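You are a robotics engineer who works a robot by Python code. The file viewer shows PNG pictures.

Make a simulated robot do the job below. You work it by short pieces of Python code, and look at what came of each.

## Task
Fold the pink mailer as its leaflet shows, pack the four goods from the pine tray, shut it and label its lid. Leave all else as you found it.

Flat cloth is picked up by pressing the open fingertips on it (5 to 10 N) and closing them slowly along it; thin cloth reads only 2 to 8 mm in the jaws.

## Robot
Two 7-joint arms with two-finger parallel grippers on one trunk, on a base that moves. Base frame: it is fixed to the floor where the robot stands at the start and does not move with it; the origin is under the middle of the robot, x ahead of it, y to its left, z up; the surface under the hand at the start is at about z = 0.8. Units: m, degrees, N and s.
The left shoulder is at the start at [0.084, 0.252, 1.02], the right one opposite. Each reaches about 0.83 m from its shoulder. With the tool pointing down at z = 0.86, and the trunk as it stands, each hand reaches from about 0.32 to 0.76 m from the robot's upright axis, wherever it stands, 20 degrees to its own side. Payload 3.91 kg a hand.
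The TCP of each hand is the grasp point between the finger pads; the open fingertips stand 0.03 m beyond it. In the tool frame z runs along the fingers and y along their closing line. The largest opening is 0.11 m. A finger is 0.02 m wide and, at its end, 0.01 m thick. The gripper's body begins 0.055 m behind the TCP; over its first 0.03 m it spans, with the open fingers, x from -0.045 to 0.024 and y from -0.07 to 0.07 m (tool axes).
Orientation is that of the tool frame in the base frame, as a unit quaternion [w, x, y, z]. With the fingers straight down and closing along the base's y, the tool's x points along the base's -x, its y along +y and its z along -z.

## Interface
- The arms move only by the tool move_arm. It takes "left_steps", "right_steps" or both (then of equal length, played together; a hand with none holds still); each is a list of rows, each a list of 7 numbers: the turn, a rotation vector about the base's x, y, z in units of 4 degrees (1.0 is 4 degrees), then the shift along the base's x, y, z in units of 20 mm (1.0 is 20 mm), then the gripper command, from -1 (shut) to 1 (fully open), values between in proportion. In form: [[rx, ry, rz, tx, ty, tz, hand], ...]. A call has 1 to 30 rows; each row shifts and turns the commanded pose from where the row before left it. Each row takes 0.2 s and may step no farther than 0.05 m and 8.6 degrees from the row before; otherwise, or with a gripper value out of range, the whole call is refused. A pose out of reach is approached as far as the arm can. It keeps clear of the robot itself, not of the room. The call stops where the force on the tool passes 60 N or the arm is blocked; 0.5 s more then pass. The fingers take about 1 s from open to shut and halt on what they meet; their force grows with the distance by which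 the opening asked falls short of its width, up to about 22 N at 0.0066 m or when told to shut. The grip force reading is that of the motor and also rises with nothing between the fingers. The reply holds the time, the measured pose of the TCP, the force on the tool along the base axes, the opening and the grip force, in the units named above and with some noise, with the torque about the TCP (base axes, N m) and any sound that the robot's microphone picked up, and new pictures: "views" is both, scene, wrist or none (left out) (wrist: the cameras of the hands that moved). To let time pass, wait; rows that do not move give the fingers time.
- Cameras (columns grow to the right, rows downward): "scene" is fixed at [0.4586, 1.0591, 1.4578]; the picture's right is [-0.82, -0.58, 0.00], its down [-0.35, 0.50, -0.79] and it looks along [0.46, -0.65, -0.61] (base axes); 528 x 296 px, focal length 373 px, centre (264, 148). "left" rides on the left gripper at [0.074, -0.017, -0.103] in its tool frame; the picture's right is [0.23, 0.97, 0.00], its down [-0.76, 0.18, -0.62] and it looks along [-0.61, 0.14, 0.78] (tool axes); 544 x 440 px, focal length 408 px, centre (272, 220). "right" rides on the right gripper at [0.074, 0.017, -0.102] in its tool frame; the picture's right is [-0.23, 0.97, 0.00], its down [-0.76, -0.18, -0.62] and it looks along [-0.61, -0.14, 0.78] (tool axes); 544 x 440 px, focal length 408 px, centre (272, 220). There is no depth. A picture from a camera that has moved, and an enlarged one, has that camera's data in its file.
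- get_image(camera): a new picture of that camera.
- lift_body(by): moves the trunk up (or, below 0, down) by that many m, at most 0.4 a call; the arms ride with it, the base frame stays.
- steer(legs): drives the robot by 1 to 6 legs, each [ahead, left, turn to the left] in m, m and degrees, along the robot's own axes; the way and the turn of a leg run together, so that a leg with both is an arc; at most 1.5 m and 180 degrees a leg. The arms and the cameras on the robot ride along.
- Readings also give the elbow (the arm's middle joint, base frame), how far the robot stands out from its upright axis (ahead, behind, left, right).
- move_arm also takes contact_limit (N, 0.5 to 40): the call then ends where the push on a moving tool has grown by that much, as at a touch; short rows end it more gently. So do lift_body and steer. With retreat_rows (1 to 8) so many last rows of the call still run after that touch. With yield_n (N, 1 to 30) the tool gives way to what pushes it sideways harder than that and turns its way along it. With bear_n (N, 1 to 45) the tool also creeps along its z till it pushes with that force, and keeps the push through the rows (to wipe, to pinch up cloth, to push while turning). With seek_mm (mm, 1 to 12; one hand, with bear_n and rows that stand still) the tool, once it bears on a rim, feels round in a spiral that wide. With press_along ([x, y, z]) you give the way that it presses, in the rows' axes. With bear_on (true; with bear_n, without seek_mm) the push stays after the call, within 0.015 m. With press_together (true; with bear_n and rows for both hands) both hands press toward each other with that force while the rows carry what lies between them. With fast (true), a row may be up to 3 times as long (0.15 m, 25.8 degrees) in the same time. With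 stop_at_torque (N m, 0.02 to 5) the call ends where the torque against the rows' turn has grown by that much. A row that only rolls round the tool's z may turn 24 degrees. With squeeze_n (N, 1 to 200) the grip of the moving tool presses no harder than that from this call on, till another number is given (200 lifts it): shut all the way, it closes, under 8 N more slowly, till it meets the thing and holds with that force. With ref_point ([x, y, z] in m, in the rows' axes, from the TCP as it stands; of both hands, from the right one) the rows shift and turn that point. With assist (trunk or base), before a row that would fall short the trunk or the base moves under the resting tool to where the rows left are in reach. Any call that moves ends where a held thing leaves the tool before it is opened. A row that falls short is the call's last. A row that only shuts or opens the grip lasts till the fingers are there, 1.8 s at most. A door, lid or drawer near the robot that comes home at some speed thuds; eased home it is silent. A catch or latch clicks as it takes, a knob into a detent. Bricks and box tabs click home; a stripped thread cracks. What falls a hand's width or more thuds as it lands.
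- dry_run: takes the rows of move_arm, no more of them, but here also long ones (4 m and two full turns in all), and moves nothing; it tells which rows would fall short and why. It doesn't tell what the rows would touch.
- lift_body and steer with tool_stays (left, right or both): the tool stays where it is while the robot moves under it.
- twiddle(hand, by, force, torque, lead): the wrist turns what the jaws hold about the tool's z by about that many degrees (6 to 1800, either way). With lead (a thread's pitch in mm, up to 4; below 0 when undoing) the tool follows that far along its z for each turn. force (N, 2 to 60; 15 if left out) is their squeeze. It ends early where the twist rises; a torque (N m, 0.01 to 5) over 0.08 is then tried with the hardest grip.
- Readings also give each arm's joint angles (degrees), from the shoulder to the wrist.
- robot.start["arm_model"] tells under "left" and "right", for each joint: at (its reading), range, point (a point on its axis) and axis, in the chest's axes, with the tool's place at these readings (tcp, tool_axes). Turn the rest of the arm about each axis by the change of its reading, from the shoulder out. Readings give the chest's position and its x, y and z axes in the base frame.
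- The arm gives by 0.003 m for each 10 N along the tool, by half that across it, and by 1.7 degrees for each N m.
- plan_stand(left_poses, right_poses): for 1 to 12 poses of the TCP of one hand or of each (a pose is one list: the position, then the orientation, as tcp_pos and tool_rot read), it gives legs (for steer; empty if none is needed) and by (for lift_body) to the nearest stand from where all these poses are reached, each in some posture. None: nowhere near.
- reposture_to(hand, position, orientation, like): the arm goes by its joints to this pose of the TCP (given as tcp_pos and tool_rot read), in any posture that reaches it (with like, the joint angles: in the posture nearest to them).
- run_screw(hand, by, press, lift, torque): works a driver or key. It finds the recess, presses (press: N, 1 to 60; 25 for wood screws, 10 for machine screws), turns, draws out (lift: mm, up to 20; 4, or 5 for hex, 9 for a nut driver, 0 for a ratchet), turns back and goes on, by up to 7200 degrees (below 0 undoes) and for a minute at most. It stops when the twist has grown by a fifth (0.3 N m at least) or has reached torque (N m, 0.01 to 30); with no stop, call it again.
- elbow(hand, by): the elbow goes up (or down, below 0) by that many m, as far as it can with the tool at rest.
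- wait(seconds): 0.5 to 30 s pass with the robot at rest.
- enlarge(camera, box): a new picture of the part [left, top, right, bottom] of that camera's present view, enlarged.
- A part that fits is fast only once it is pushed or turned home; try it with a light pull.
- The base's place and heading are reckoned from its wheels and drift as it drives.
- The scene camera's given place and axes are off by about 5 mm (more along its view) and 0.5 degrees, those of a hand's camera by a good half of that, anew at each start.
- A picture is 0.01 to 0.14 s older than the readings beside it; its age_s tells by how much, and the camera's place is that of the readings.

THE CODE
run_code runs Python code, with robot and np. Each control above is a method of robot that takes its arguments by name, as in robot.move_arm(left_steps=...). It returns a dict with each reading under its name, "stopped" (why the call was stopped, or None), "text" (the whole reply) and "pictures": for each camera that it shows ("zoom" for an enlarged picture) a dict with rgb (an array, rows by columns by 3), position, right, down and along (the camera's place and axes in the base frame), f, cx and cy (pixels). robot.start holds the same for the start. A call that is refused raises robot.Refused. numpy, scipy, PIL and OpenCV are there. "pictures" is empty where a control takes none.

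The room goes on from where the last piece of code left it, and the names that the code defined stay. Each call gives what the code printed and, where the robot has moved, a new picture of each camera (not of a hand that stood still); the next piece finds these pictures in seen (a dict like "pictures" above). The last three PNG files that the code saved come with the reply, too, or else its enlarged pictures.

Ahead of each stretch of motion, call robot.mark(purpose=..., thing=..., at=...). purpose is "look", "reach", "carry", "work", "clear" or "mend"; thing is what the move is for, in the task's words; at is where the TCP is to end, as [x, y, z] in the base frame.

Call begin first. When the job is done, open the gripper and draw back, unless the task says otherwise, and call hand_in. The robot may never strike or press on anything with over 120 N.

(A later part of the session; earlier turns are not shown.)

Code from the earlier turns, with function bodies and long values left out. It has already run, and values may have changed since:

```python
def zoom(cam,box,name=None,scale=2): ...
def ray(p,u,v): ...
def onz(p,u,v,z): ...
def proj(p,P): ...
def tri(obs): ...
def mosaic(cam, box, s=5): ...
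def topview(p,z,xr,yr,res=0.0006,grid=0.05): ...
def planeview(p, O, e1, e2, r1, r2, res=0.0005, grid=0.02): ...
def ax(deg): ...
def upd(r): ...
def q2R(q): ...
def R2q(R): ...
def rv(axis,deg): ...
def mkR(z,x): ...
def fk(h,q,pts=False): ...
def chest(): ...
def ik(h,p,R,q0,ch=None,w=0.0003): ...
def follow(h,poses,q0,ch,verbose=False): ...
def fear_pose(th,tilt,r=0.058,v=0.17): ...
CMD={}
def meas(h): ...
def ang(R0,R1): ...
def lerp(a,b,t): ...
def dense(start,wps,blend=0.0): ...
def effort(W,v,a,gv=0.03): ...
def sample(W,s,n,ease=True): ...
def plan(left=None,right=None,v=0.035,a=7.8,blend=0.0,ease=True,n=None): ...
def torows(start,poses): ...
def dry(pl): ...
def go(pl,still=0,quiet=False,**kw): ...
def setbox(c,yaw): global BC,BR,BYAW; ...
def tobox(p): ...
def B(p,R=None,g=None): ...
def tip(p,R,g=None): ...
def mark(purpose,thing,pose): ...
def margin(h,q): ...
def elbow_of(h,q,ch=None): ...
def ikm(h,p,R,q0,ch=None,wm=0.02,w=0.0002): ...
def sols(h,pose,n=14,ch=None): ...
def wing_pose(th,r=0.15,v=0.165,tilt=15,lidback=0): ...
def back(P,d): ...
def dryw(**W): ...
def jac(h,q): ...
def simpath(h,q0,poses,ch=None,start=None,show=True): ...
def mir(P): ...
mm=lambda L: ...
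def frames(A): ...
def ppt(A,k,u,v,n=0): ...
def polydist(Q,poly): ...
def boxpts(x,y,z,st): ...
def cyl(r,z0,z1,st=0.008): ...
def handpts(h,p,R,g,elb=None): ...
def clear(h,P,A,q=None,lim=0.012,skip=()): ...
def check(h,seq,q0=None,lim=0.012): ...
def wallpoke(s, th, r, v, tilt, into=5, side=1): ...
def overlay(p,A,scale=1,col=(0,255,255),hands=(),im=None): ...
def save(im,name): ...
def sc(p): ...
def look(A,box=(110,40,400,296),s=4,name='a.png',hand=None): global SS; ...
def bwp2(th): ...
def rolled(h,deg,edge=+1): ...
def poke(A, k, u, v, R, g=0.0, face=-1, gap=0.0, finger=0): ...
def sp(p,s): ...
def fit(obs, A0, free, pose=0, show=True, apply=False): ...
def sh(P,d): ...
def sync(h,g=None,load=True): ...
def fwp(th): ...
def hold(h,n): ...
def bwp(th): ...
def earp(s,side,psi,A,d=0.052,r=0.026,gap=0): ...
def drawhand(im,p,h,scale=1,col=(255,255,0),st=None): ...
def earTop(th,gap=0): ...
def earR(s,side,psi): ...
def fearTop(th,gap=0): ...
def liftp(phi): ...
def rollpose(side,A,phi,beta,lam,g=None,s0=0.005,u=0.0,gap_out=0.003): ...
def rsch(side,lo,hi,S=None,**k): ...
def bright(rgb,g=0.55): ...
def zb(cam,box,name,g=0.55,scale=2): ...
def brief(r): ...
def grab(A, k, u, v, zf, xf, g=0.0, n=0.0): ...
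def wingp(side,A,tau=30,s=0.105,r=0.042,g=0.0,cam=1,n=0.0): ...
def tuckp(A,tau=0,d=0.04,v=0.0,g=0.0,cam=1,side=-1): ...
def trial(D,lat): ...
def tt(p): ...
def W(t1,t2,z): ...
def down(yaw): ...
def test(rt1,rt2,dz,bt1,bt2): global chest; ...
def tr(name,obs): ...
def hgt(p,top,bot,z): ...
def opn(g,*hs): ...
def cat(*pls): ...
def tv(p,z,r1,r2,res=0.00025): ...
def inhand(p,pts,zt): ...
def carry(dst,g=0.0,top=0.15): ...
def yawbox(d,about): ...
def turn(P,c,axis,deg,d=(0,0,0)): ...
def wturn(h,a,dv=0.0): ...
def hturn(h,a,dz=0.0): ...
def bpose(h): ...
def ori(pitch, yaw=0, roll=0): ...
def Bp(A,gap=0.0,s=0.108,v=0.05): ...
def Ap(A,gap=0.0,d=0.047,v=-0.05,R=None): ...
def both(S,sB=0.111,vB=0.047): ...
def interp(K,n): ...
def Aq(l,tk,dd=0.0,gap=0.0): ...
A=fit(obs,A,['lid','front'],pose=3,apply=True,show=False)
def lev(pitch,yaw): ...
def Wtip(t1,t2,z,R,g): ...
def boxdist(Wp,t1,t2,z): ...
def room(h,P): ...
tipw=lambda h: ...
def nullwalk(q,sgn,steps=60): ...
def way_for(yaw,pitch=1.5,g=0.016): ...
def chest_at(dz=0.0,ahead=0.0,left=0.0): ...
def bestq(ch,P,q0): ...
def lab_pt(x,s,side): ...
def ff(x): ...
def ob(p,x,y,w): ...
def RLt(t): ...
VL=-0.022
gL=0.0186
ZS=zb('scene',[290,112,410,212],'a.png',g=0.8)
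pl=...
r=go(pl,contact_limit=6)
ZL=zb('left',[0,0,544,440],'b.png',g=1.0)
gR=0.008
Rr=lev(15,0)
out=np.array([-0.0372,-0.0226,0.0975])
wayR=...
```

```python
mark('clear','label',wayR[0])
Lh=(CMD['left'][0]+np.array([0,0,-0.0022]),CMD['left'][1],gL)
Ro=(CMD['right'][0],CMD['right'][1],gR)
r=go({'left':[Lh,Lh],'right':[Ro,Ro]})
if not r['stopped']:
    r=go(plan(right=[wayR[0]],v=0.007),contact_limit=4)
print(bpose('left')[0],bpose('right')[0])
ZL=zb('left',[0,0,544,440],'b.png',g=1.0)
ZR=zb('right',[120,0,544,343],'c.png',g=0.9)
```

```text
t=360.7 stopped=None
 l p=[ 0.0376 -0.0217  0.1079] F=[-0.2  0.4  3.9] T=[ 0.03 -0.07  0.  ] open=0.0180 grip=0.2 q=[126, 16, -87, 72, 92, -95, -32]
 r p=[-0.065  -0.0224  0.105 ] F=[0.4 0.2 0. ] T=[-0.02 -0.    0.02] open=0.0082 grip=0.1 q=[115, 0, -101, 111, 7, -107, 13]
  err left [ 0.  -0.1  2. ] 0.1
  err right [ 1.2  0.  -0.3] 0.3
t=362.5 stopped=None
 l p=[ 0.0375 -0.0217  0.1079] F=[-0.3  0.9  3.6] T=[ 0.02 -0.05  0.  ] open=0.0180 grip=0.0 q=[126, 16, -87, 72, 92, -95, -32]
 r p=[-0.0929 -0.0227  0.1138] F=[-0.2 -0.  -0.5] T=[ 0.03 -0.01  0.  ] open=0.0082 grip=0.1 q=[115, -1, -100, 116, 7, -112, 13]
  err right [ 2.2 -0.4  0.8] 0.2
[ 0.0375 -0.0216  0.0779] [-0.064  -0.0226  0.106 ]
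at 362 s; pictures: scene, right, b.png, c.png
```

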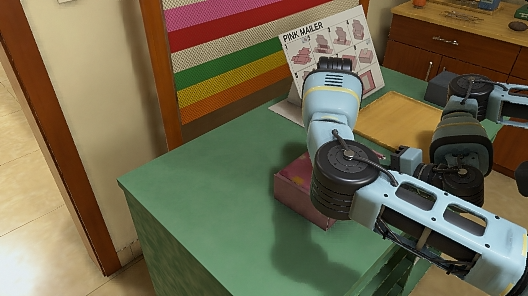

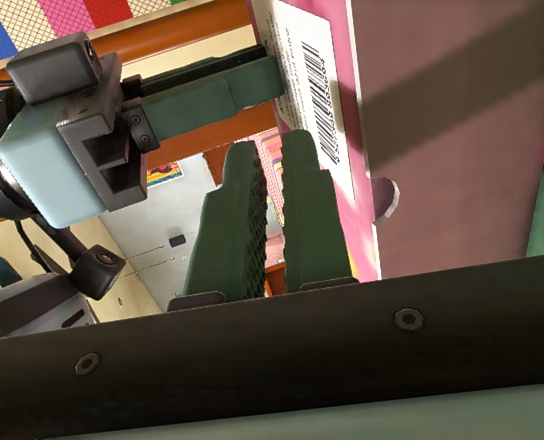

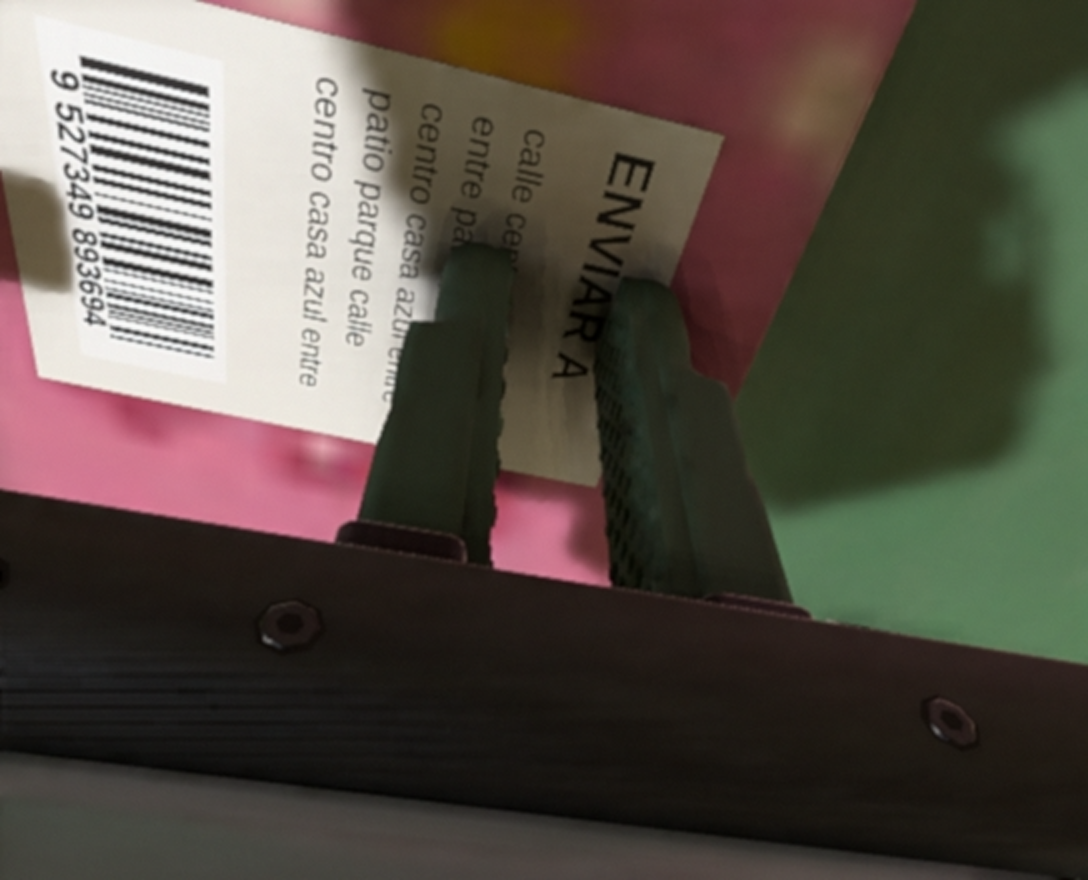

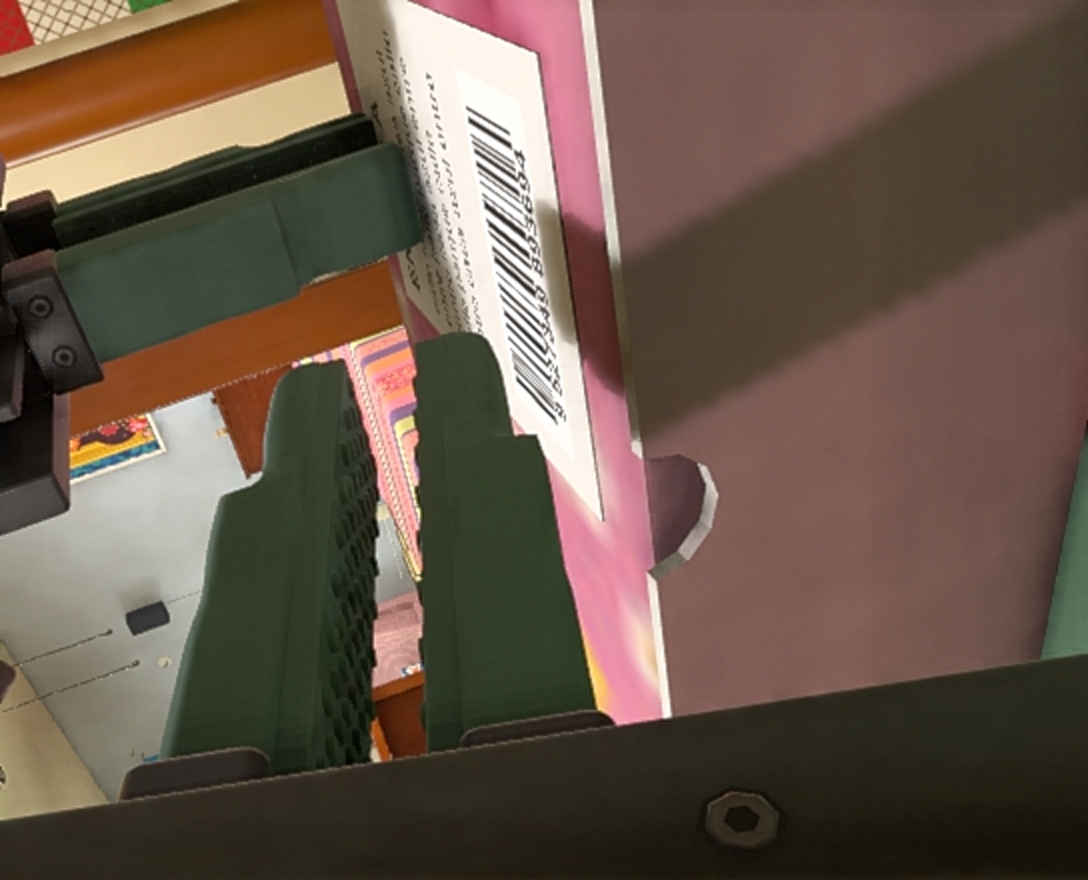

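```python
VS=-0.0215
wayL=[tip((0.0385,VS,0.0835),RLt(0),gL),tip((0.049,VS,0.0835),RLt(0),0.001),tip((0.049,VS,0.0785),RLt(0),0.001)]
wayR2=[tip((-0.095,-0.0226,0.101),lev(18,0),0.004),tip((-0.098,-0.0226,0.070),lev(22,0),0.001),tip((-0.0865,-0.0226,0.052),lev(22,0),0.001)]
mark('reach','pink mailer',wayR2[-1])
plR=plan(right=wayR2,blend=0.012,n=10)
Ls=[lerp(CMD['left'],wayL[0],0.5) if False else tip((0.0385,VS,0.080),RLt(0),gL),wayL[0]]+[tip((0.0385+0.0105*k/5,VS,0.0835),RLt(0),gL+(0.001-gL)*k/5) for k in range(1,6)]+[tip((0.049,VS,w),RLt(0),0.001) for w in (0.082,0.080,0.0785)]
pl={'left':Ls,'right':plR['right']}
dry(pl)
r=go(pl)
print(bpose('left')[0],bpose('right')[0])
ZL=zb('left',[0,0,544,440],'b.png',g=1.0)
ZR=zb('right',[0,0,544,440],'c.png',g=0.8)
```

```text
dry 10 rows (every 1): every row is in reach
t=365.0 stopped=None
 l p=[ 0.0503 -0.0228  0.1083] F=[-0.7  0.6  3.8] T=[ 0.02 -0.02  0.01] open=0.0002 grip=17.3 q=[126, 15, -87, 67, 91, -95, -35]
 r p=[-0.1139 -0.0227  0.0617] F=[-0.1 -0.4 -1. ] T=[0.02 0.05 0.03] open=0.0000 grip=17.4 q=[115, -2, -106, 116, 14, -111, 21]
  err left [ 1.1 -1.4 -0.2] 0.2
  err right [ 0.4 -0.2 -1.5] 0.5
[ 0.0503 -0.0227  0.0783] [-0.0861 -0.0225  0.0505]
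at 365 s; pictures: scene, right, left, b.png, c.png
```

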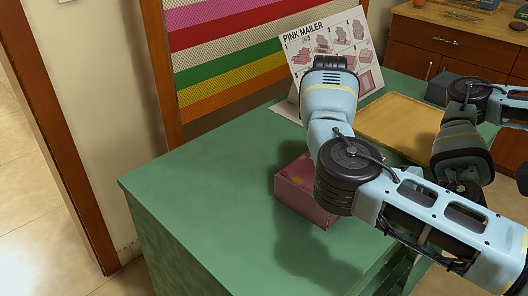

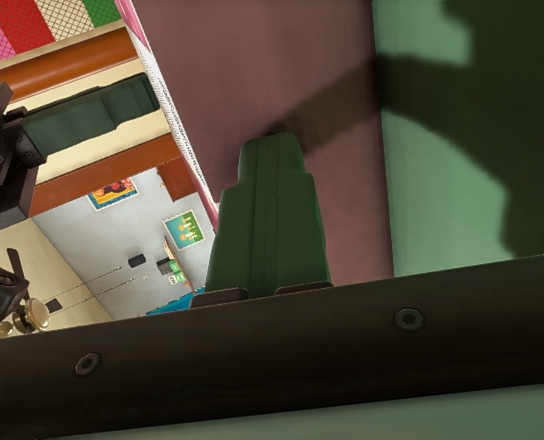

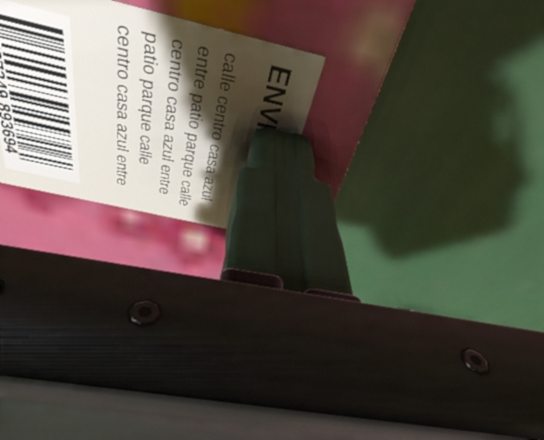

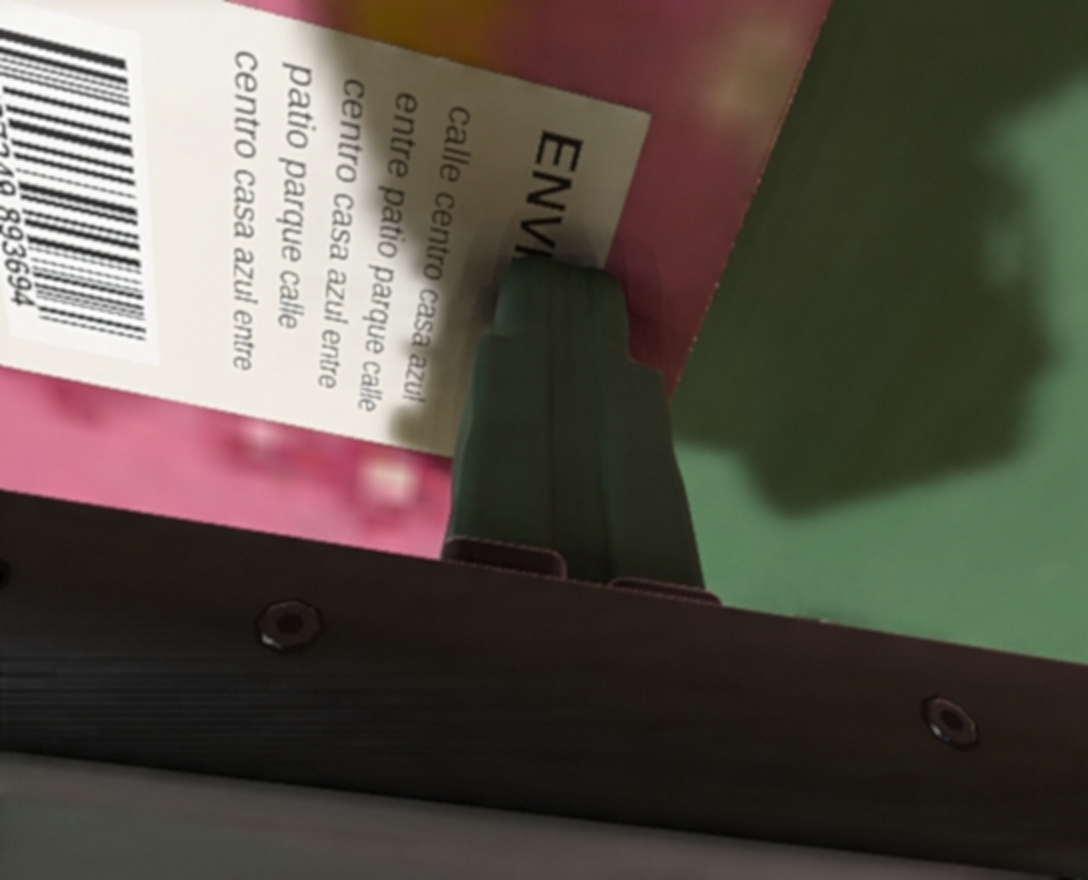

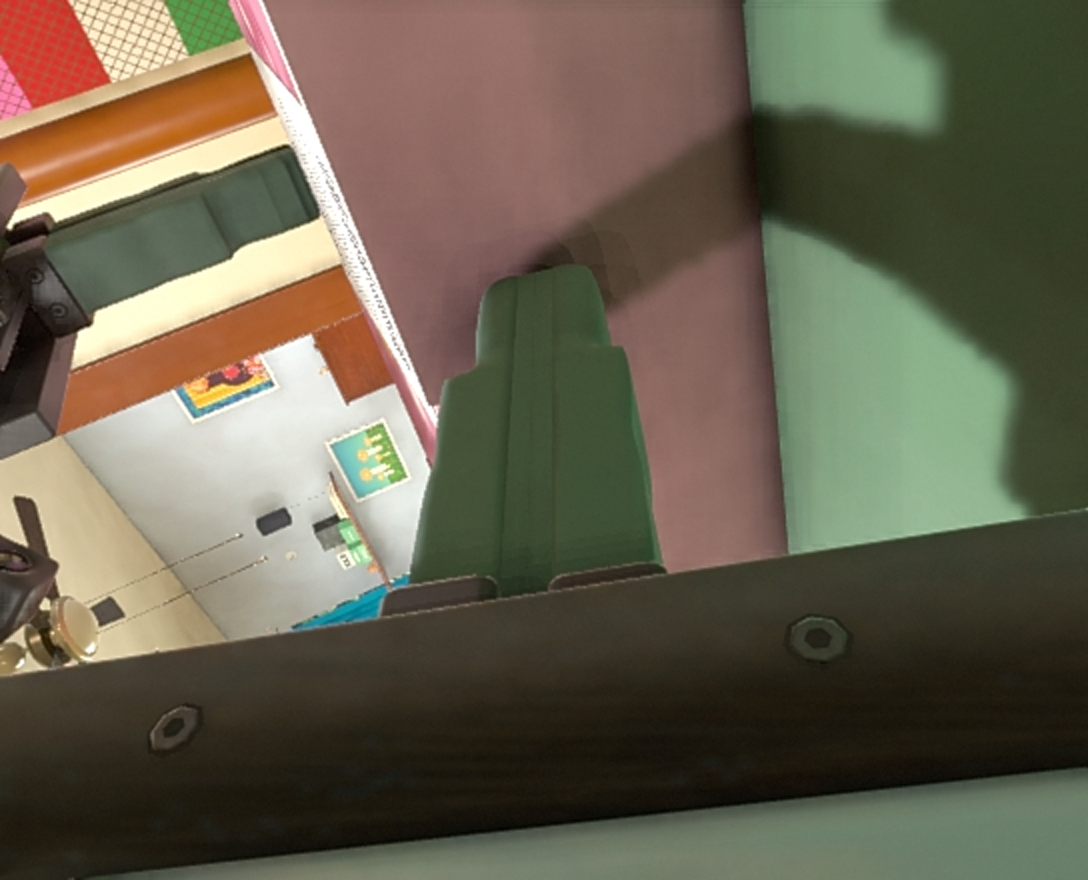

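```python
mark('work','label',tip((-0.052,VS,0.076),RLt(0),0.001))
P0=CMD['left'];du=BR[:,0]
pl={'left':[(P0[0]-du*d,P0[1],0.001) for d in (0.0,0.003,0.007,0.012,0.017)]}
r=go(pl,bear_n=5)
print(bpose('left')[0],bpose('right')[0]);print(r['text'][-400:])
ZL=zb('left',[0,0,544,440],'b.png',g=1.0)
ZR=zb('right',[0,0,544,440],'c.png',g=0.8)
```

```text
t=366.4 stopped=None
 l p=[ 0.0343 -0.0221  0.1077] F=[4.  0.2 6. ] T=[-0.   -0.14  0.01] open=0.0002 grip=17.5 q=[126, 17, -86, 73, 91, -95, -31]
 r p=[-0.1137 -0.0229  0.0629] F=[-1.5  0.6  0.6] T=[-0.02  0.02  0.01] open=0.0000 grip=16.5 q=[115, -2, -106, 116, 14, -111, 21]
  err left [ 2.1 -0.9 -0.8] 0.5
[ 0.0345 -0.0221  0.0777] [-0.0859 -0.0227  0.0517]
, -105.7, 115.6, 14.1, -110.9, 21.3]
right_elbow: [0.5097, 0.1266, 0.9934]
left joints allow a turn about the tool's z of: [140.0, -200.0]
trunk travel left (down, up): [-0.313, 0.202]
robot x, y, heading: [0.1468, 0.4013, -10.6]
stands out: [0.658, 0.314, 0.389, 0.31]
chest position: [0.2087, 0.3899, 1.062]
chest axes: [[0.8258, -0.1517, -0.5432], [0.1807, 0.9835, 0.0], [0.5343, -0.0982, 0.8396]]
at 366 s; pictures: scene, left, b.png, c.png
```

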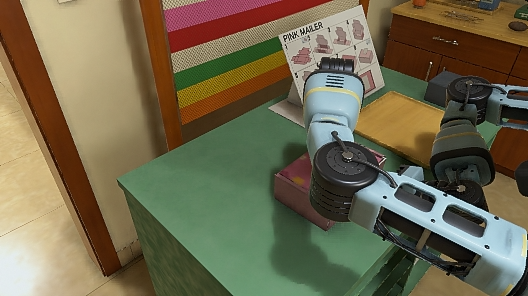

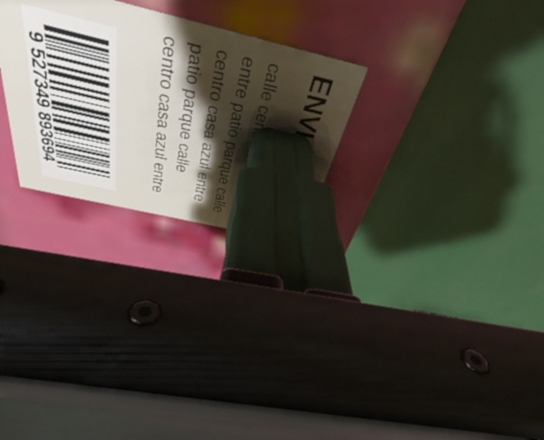

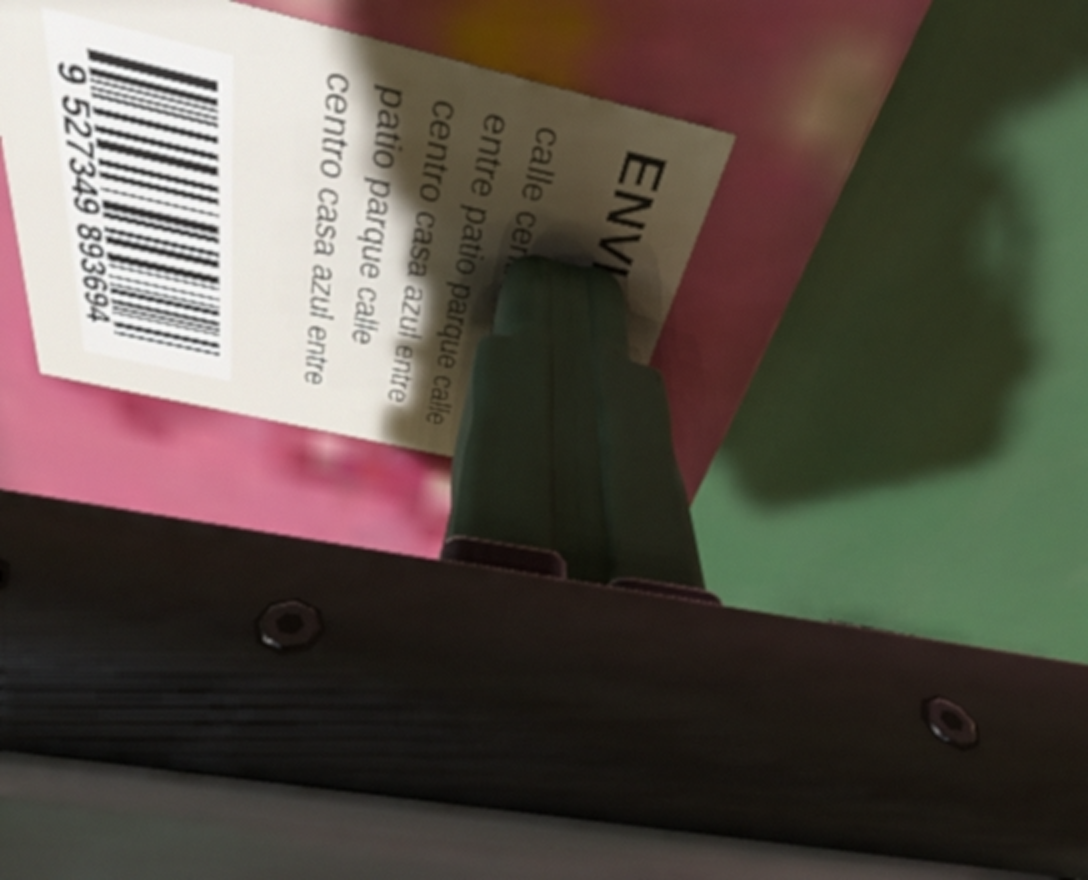

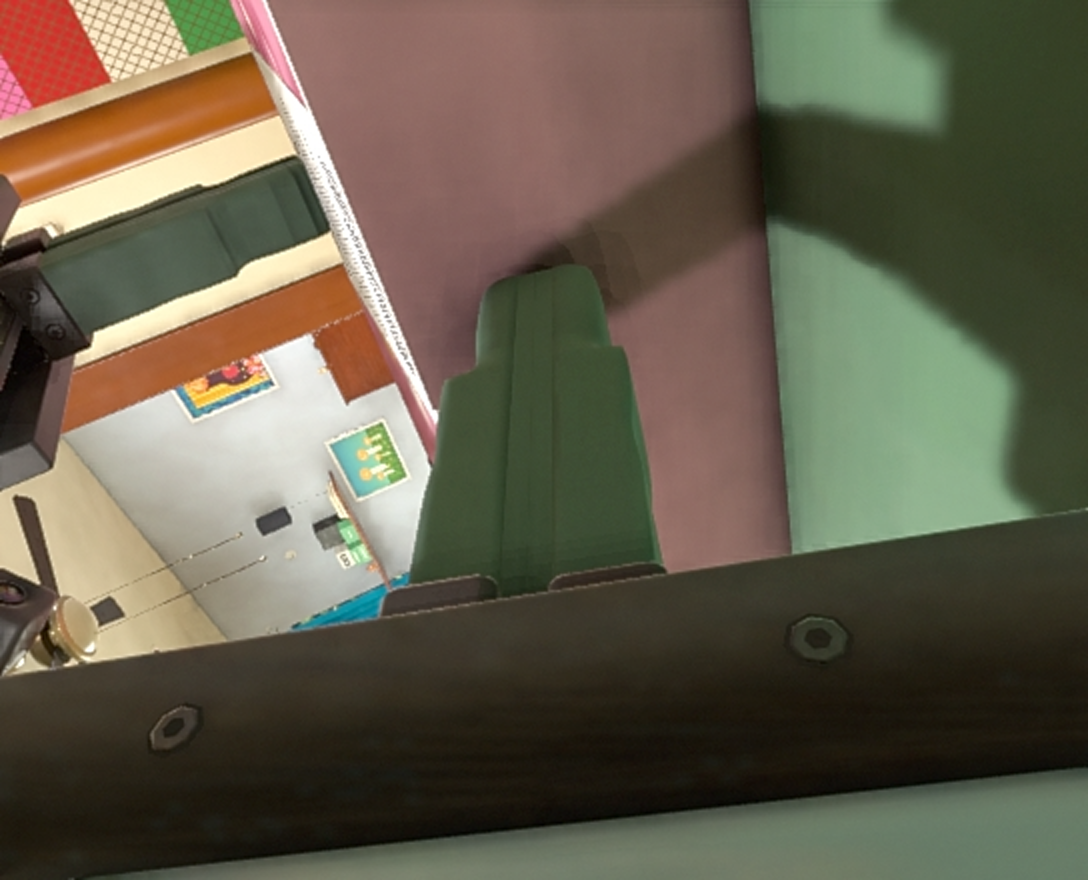

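```python
P0=CMD['left'];u0=tobox(P0[0])[0];D=u0-(-0.0525)
ds=np.r_[0.004,np.linspace(0.011,D-0.004,11),D]
pl={'left':[(P0[0]-du*d-np.array([0,0,0.015*d]),P0[1],0.001) for d in ds]}
r=go(pl,bear_n=6)
print(bpose('left')[0],bpose('right')[0])
ZL=zb('left',[0,0,544,440],'b.png',g=1.0)
ZR=zb('right',[0,0,544,440],'c.png',g=0.8)
```

```text
t=369.4 stopped=None
 l p=[-0.0523 -0.0222  0.1047] F=[ 5.2 -0.1  8. ] T=[-0.04 -0.24  0.03] open=0.0002 grip=17.5 q=[124, 24, -84, 97, 92, -96, -14]
 r p=[-0.114  -0.023   0.0628] F=[-2.2  0.2 -0.4] T=[-0.    0.01  0.  ] open=0.0000 grip=17.2 q=[115, -2, -106, 116, 14, -111, 21]
  err left [ 0.2 -0.   0.1] 0.1
[-0.0521 -0.0222  0.0747] [-0.0862 -0.0228  0.0516]
at 369 s; pictures: scene, left, b.png, c.png
```

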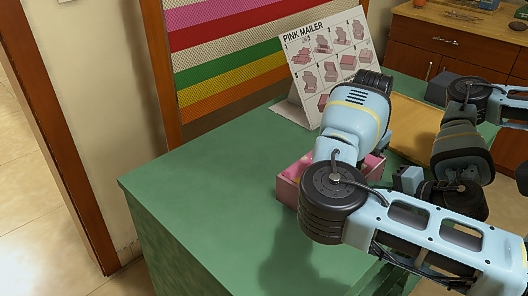

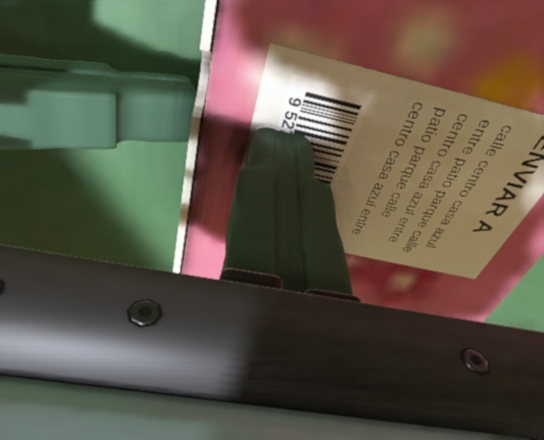

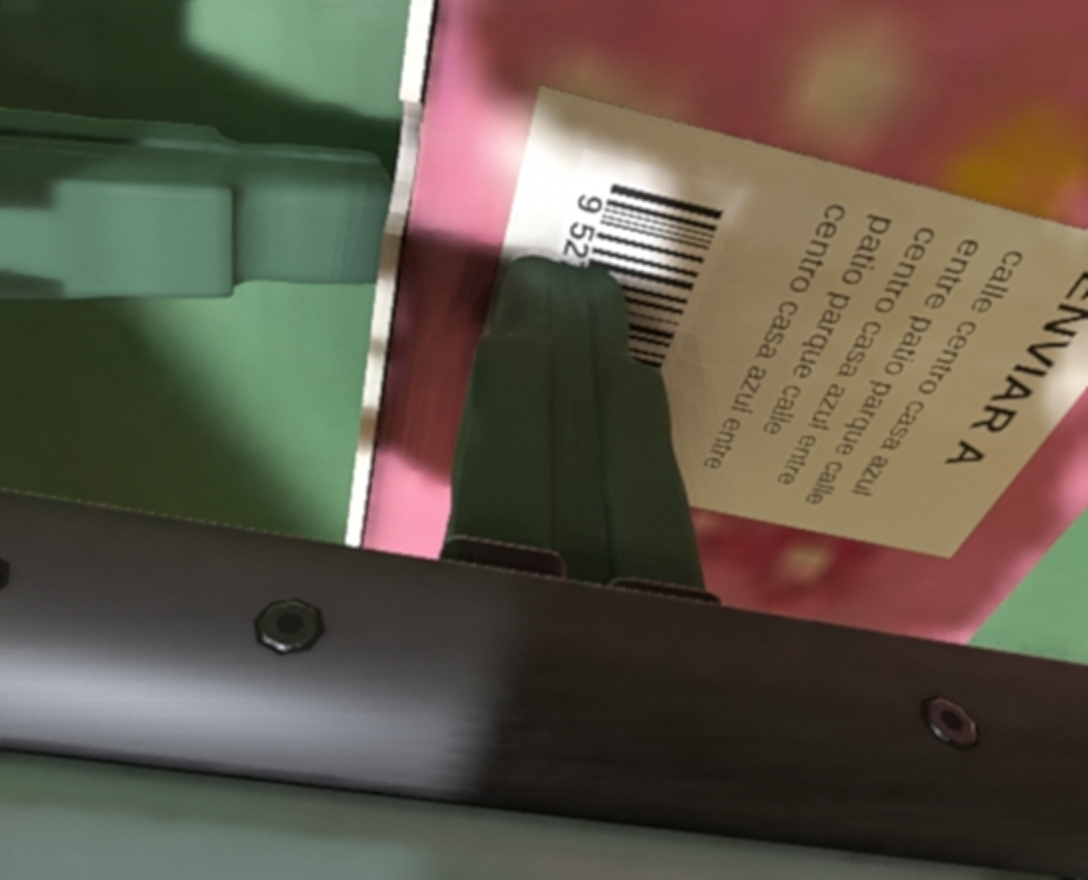

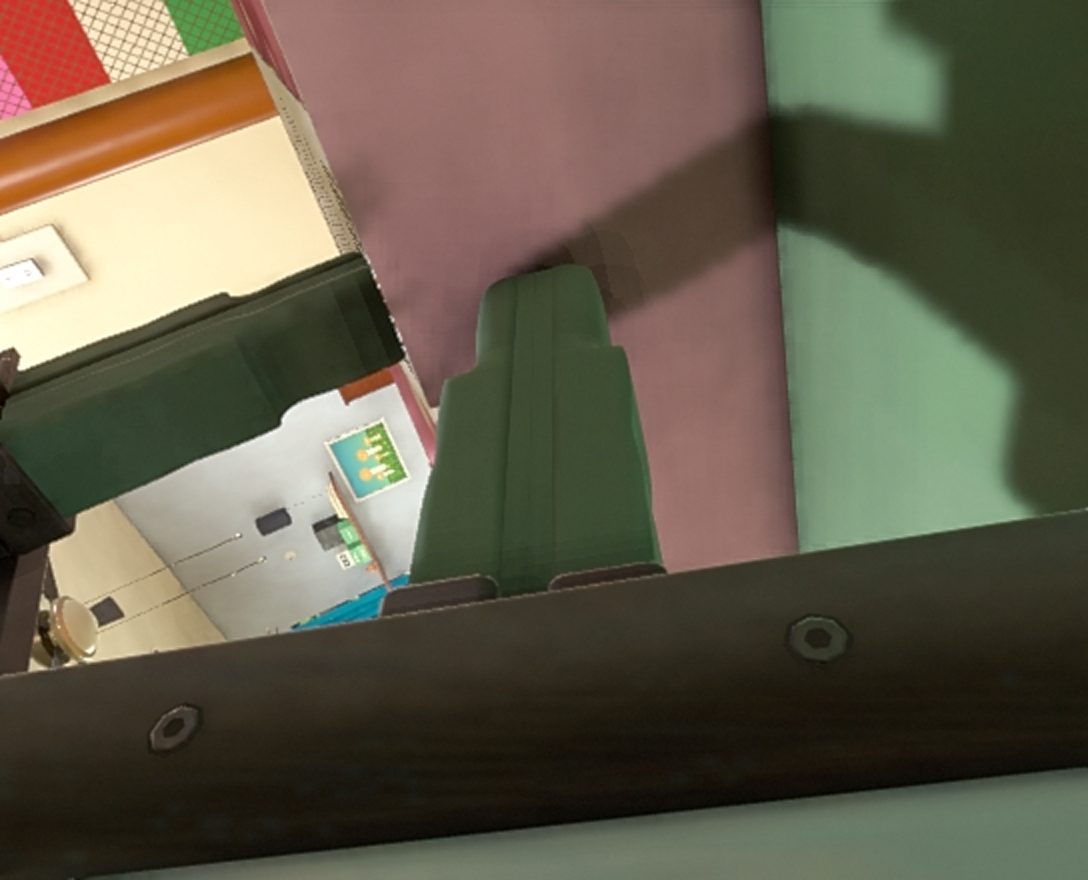

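```python
def stroke(v):
    c=bpose('left')[0];g=0.001
    mark('work','label',tip((-0.052,v,0.075),RLt(0),g))
    way=[tip((c[0]+0.002,c[1],0.087),RLt(0),g),tip((0.047,v,0.088),RLt(0),g),tip((0.048,v,0.0792),RLt(0),g)]
    r=go(plan(left=way,v=0.022,blend=0.008))
    if r['stopped']: return r
    P0=CMD['left'];D=0.048+0.0525
    ds=np.r_[0.0,0.004,np.linspace(0.012,D-0.004,10),D]
    return go({'left':[(P0[0]-du*d-np.array([0,0,0.015*d]),P0[1],g) for d in ds]},bear_n=5)
r=stroke(VS+0.026)
print(bpose('left')[0],bpose('right')[0])
ZL=zb('left',[0,0,544,440],'b.png',g=0.9)
```

```text
t=371.2 stopped=None
 l p=[0.0468 0.0068 0.1107] F=[ 0.8 -1.2  0.2] T=[-0.02  0.02  0.01] open=0.0002 grip=17.5 q=[125, 19, -85, 71, 91, -97, -36]
 r p=[-0.1143 -0.0229  0.0629] F=[ 0.1  0.6 -0.2] T=[ 0.   -0.02 -0.03] open=0.0000 grip=17.0 q=[115, -2, -106, 116, 14, -111, 21]
  err left [-0.8  2.5  1.5] 0.9
t=374.2 stopped=None
 l p=[-0.054   0.0053  0.1053] F=[ 2.5 -0.9  3.4] T=[-0.   -0.11 -0.02] open=0.0002 grip=17.3 q=[123, 29, -82, 100, 92, -98, -16]
 r p=[-0.1148 -0.023   0.0631] F=[-1.7  0.1  0.5] T=[0.01 0.   0.05] open=0.0000 grip=17.2 q=[115, -2, -106, 116, 14, -111, 21]
  err left [-1.4  1.  -2.4] 0.3
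[-0.0541  0.0052  0.0753] [-0.087  -0.0228  0.052 ]
at 374 s; pictures: scene, left, b.png
```

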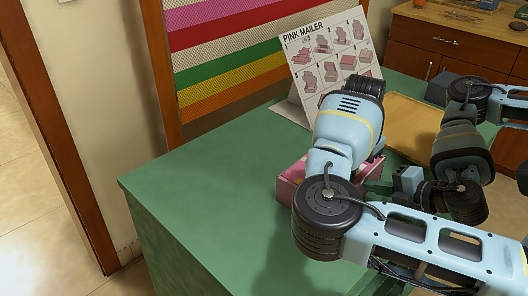

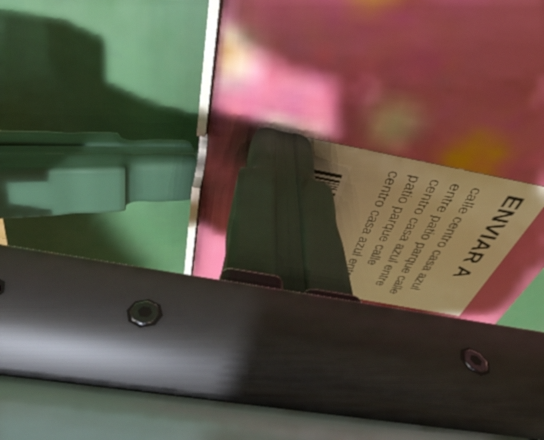

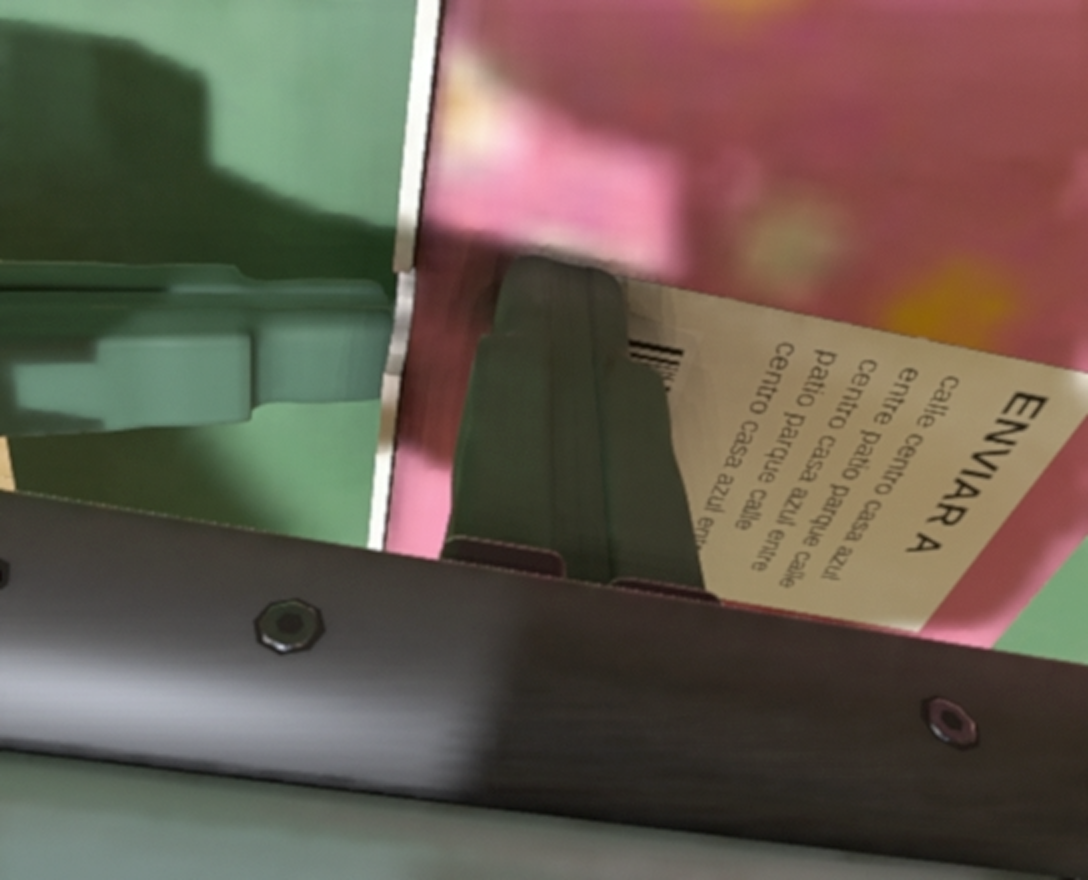

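```python
r=stroke(VS-0.027)
print(bpose('left')[0],bpose('right')[0])
ZL=zb('left',[0,0,544,440],'b.png',g=0.9)
fL=[tip((-0.052,-0.047,0.10),RLt(0),0.008),tip((-0.01,0.02,0.17),RLt(8),0.04),tip((0.0,0.09,0.215),RLt(15),0.07)]
fR=[tip((-0.105,-0.03,0.062),lev(22,0),0.004),tip((-0.12,-0.10,0.11),lev(24,4),0.04),tip((-0.12,-0.19,0.15),lev(26,8),0.07)]
dryw(left=fL,right=fR)
```

```text
t=376.3 stopped=None
 l p=[ 0.0475 -0.0494  0.1104] F=[0.4 0.7 0.3] T=[0.01 0.03 0.01] open=0.0002 grip=17.0 q=[124, 10, -82, 64, 88, -98, -34]
 r p=[-0.1143 -0.0229  0.0629] F=[-0.6 -0.2 -0.6] T=[ 0.03 -0.01  0.05] open=0.0000 grip=16.7 q=[115, -2, -106, 116, 14, -111, 21]
  err left [-0.6 -0.8  1.2] 0.3
t=379.3 stopped=None
 l p=[-0.0534 -0.0497  0.1055] F=[ 2.4 -0.3  4.3] T=[-0.05 -0.07  0.01] open=0.0002 grip=16.9 q=[121, 19, -80, 94, 89, -100, -13]
 r p=[-0.1127 -0.0221  0.062 ] F=[-1.6  0.4  0. ] T=[-0.03  0.01  0.03] open=0.0000 grip=17.8 q=[115, -2, -106, 116, 14, -111, 21]
  err left [-1.1 -1.  -2.2] 0.3
[-0.0533 -0.0496  0.0755] [-0.0849 -0.0219  0.0508]
right hand would fall short: row 3 (row 3: joint 4 at its end (1 is at the shoulder); short by 0.063 m and 2.0 degrees; the last pose is in reach with the trunk moved by 0.1 m; with assist the robot looks for a place from which the rows are in reach)
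at 379 s; pictures: scene, left, b.png
```

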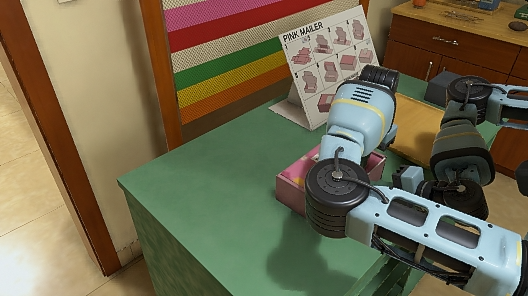

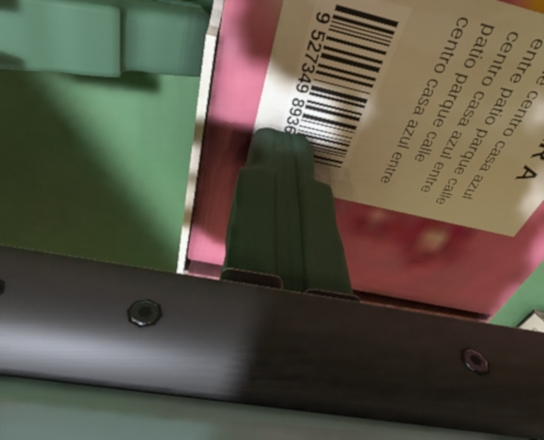

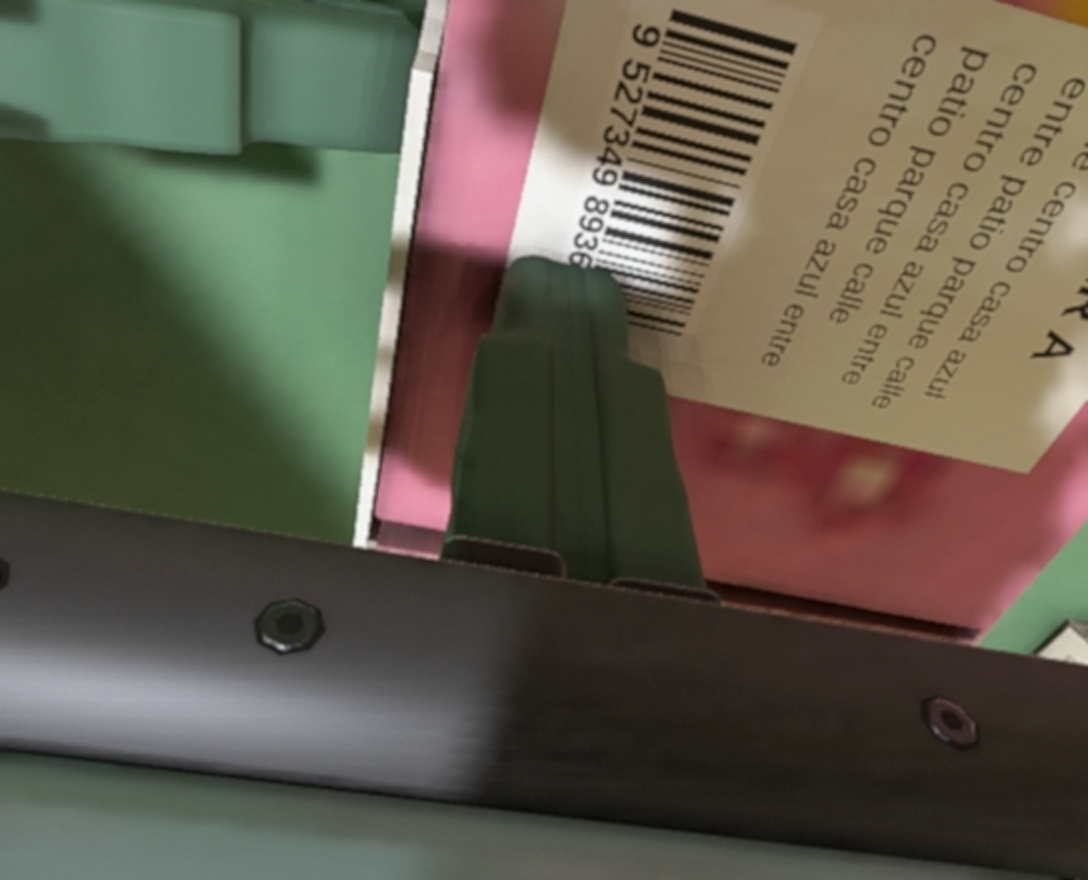

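```python
fL=[tip((-0.052,-0.047,0.10),RLt(0),0.006),tip((-0.03,0.03,0.18),RLt(3),0.045),tip((-0.01,0.125,0.25),RLt(5),0.09)]
for fR in ([tip((-0.105,-0.03,0.058),lev(24,0),0.004),tip((-0.125,-0.07,0.11),lev(38,0),0.04),tip((-0.14,-0.13,0.19),lev(52,0),0.08)],
           [tip((-0.105,-0.03,0.058),lev(24,0),0.004),tip((-0.125,-0.07,0.11),lev(38,8),0.04),tip((-0.13,-0.15,0.19),lev(52,16),0.08)]):
    pl=plan(left=fL,right=fR,v=0.025,blend=0.02);dry(pl)
    check('right',[(s,A) for s in pl['right'][::2]],lim=0.012)
```

```text
dry 12 rows (every 1): every row is in reach
[-0.122 -0.026  0.066] [115, -2, -105, 117, 15, -112, 21]  f-/front 10
[-0.138 -0.043  0.089] [116, 1, -99, 123, 23, -115, 19]  
[-0.146 -0.063  0.119] [119, 5, -92, 128, 35, -115, 18]  
[-0.151 -0.084  0.149] [122, 9, -84, 130, 46, -115, 16]  
[-0.154 -0.106  0.179] [124, 12, -77, 131, 57, -115, 14]  
[-0.158 -0.125  0.207] [127, 16, -72, 130, 66, -115, 11]  
dry 12 rows (every 1): every row is in reach
[-0.122 -0.026  0.066] [115, -2, -105, 117, 15, -112, 21]  f-/front 11
[-0.138 -0.046  0.091] [116, 3, -98, 126, 22, -112, 19]  
[-0.146 -0.07   0.122] [117, 10, -89, 132, 33, -109, 15]  
[-0.148 -0.097  0.152] [118, 17, -81, 136, 43, -105, 11]  
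[-0.148 -0.126  0.18 ] [119, 24, -72, 138, 54, -102, 6]  
[-0.148 -0.152  0.206] [120, 30, -65, 137, 64, -99, 1]
at 379 s; pictures: scene
```

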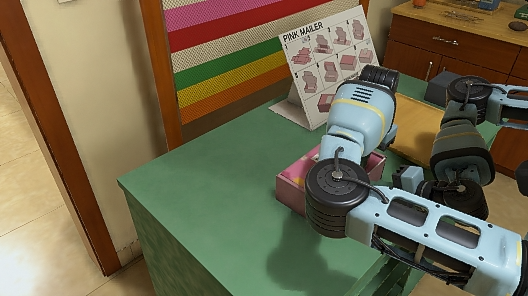

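```python
fR=[tip((-0.105,-0.03,0.058),lev(24,0),0.004),tip((-0.125,-0.07,0.11),lev(38,5),0.04),tip((-0.135,-0.14,0.19),lev(52,10),0.09)]
pl=plan(left=fL,right=fR,v=0.025,blend=0.02);dry(pl)
mark('clear','pink mailer',fL[-1])
r=go(pl)
print(r.get('heard'))
ZS=zb('scene',[250,40,528,240],'a.png',g=0.85)
ZL=zb('left',[0,0,544,440],'b.png',g=1.0)
ZR=zb('right',[0,0,544,440],'c.png',g=0.9)
```

```text
dry 12 rows (every 1): every row is in reach
t=382.2 stopped=None
 l p=[-0.0074  0.1285  0.2807] F=[1.4 0.5 0.4] T=[-0.01 -0.03  0.02] open=0.0902 grip=0.1 q=[143, 38, -83, 82, 107, -108, -39]
 r p=[-0.153  -0.147   0.2135] F=[0.4 0.9 0.6] T=[0.01 0.   0.  ] open=0.0901 grip=0.1 q=[135, 29, -77, 135, 72, -94, 9]
  err left [2.7 0.5 0.8] 0.4
  err right [-0.  -1.8  0.2] 0.4
None
at 382 s; pictures: scene, right, left, a.png, b.png, c.png
```

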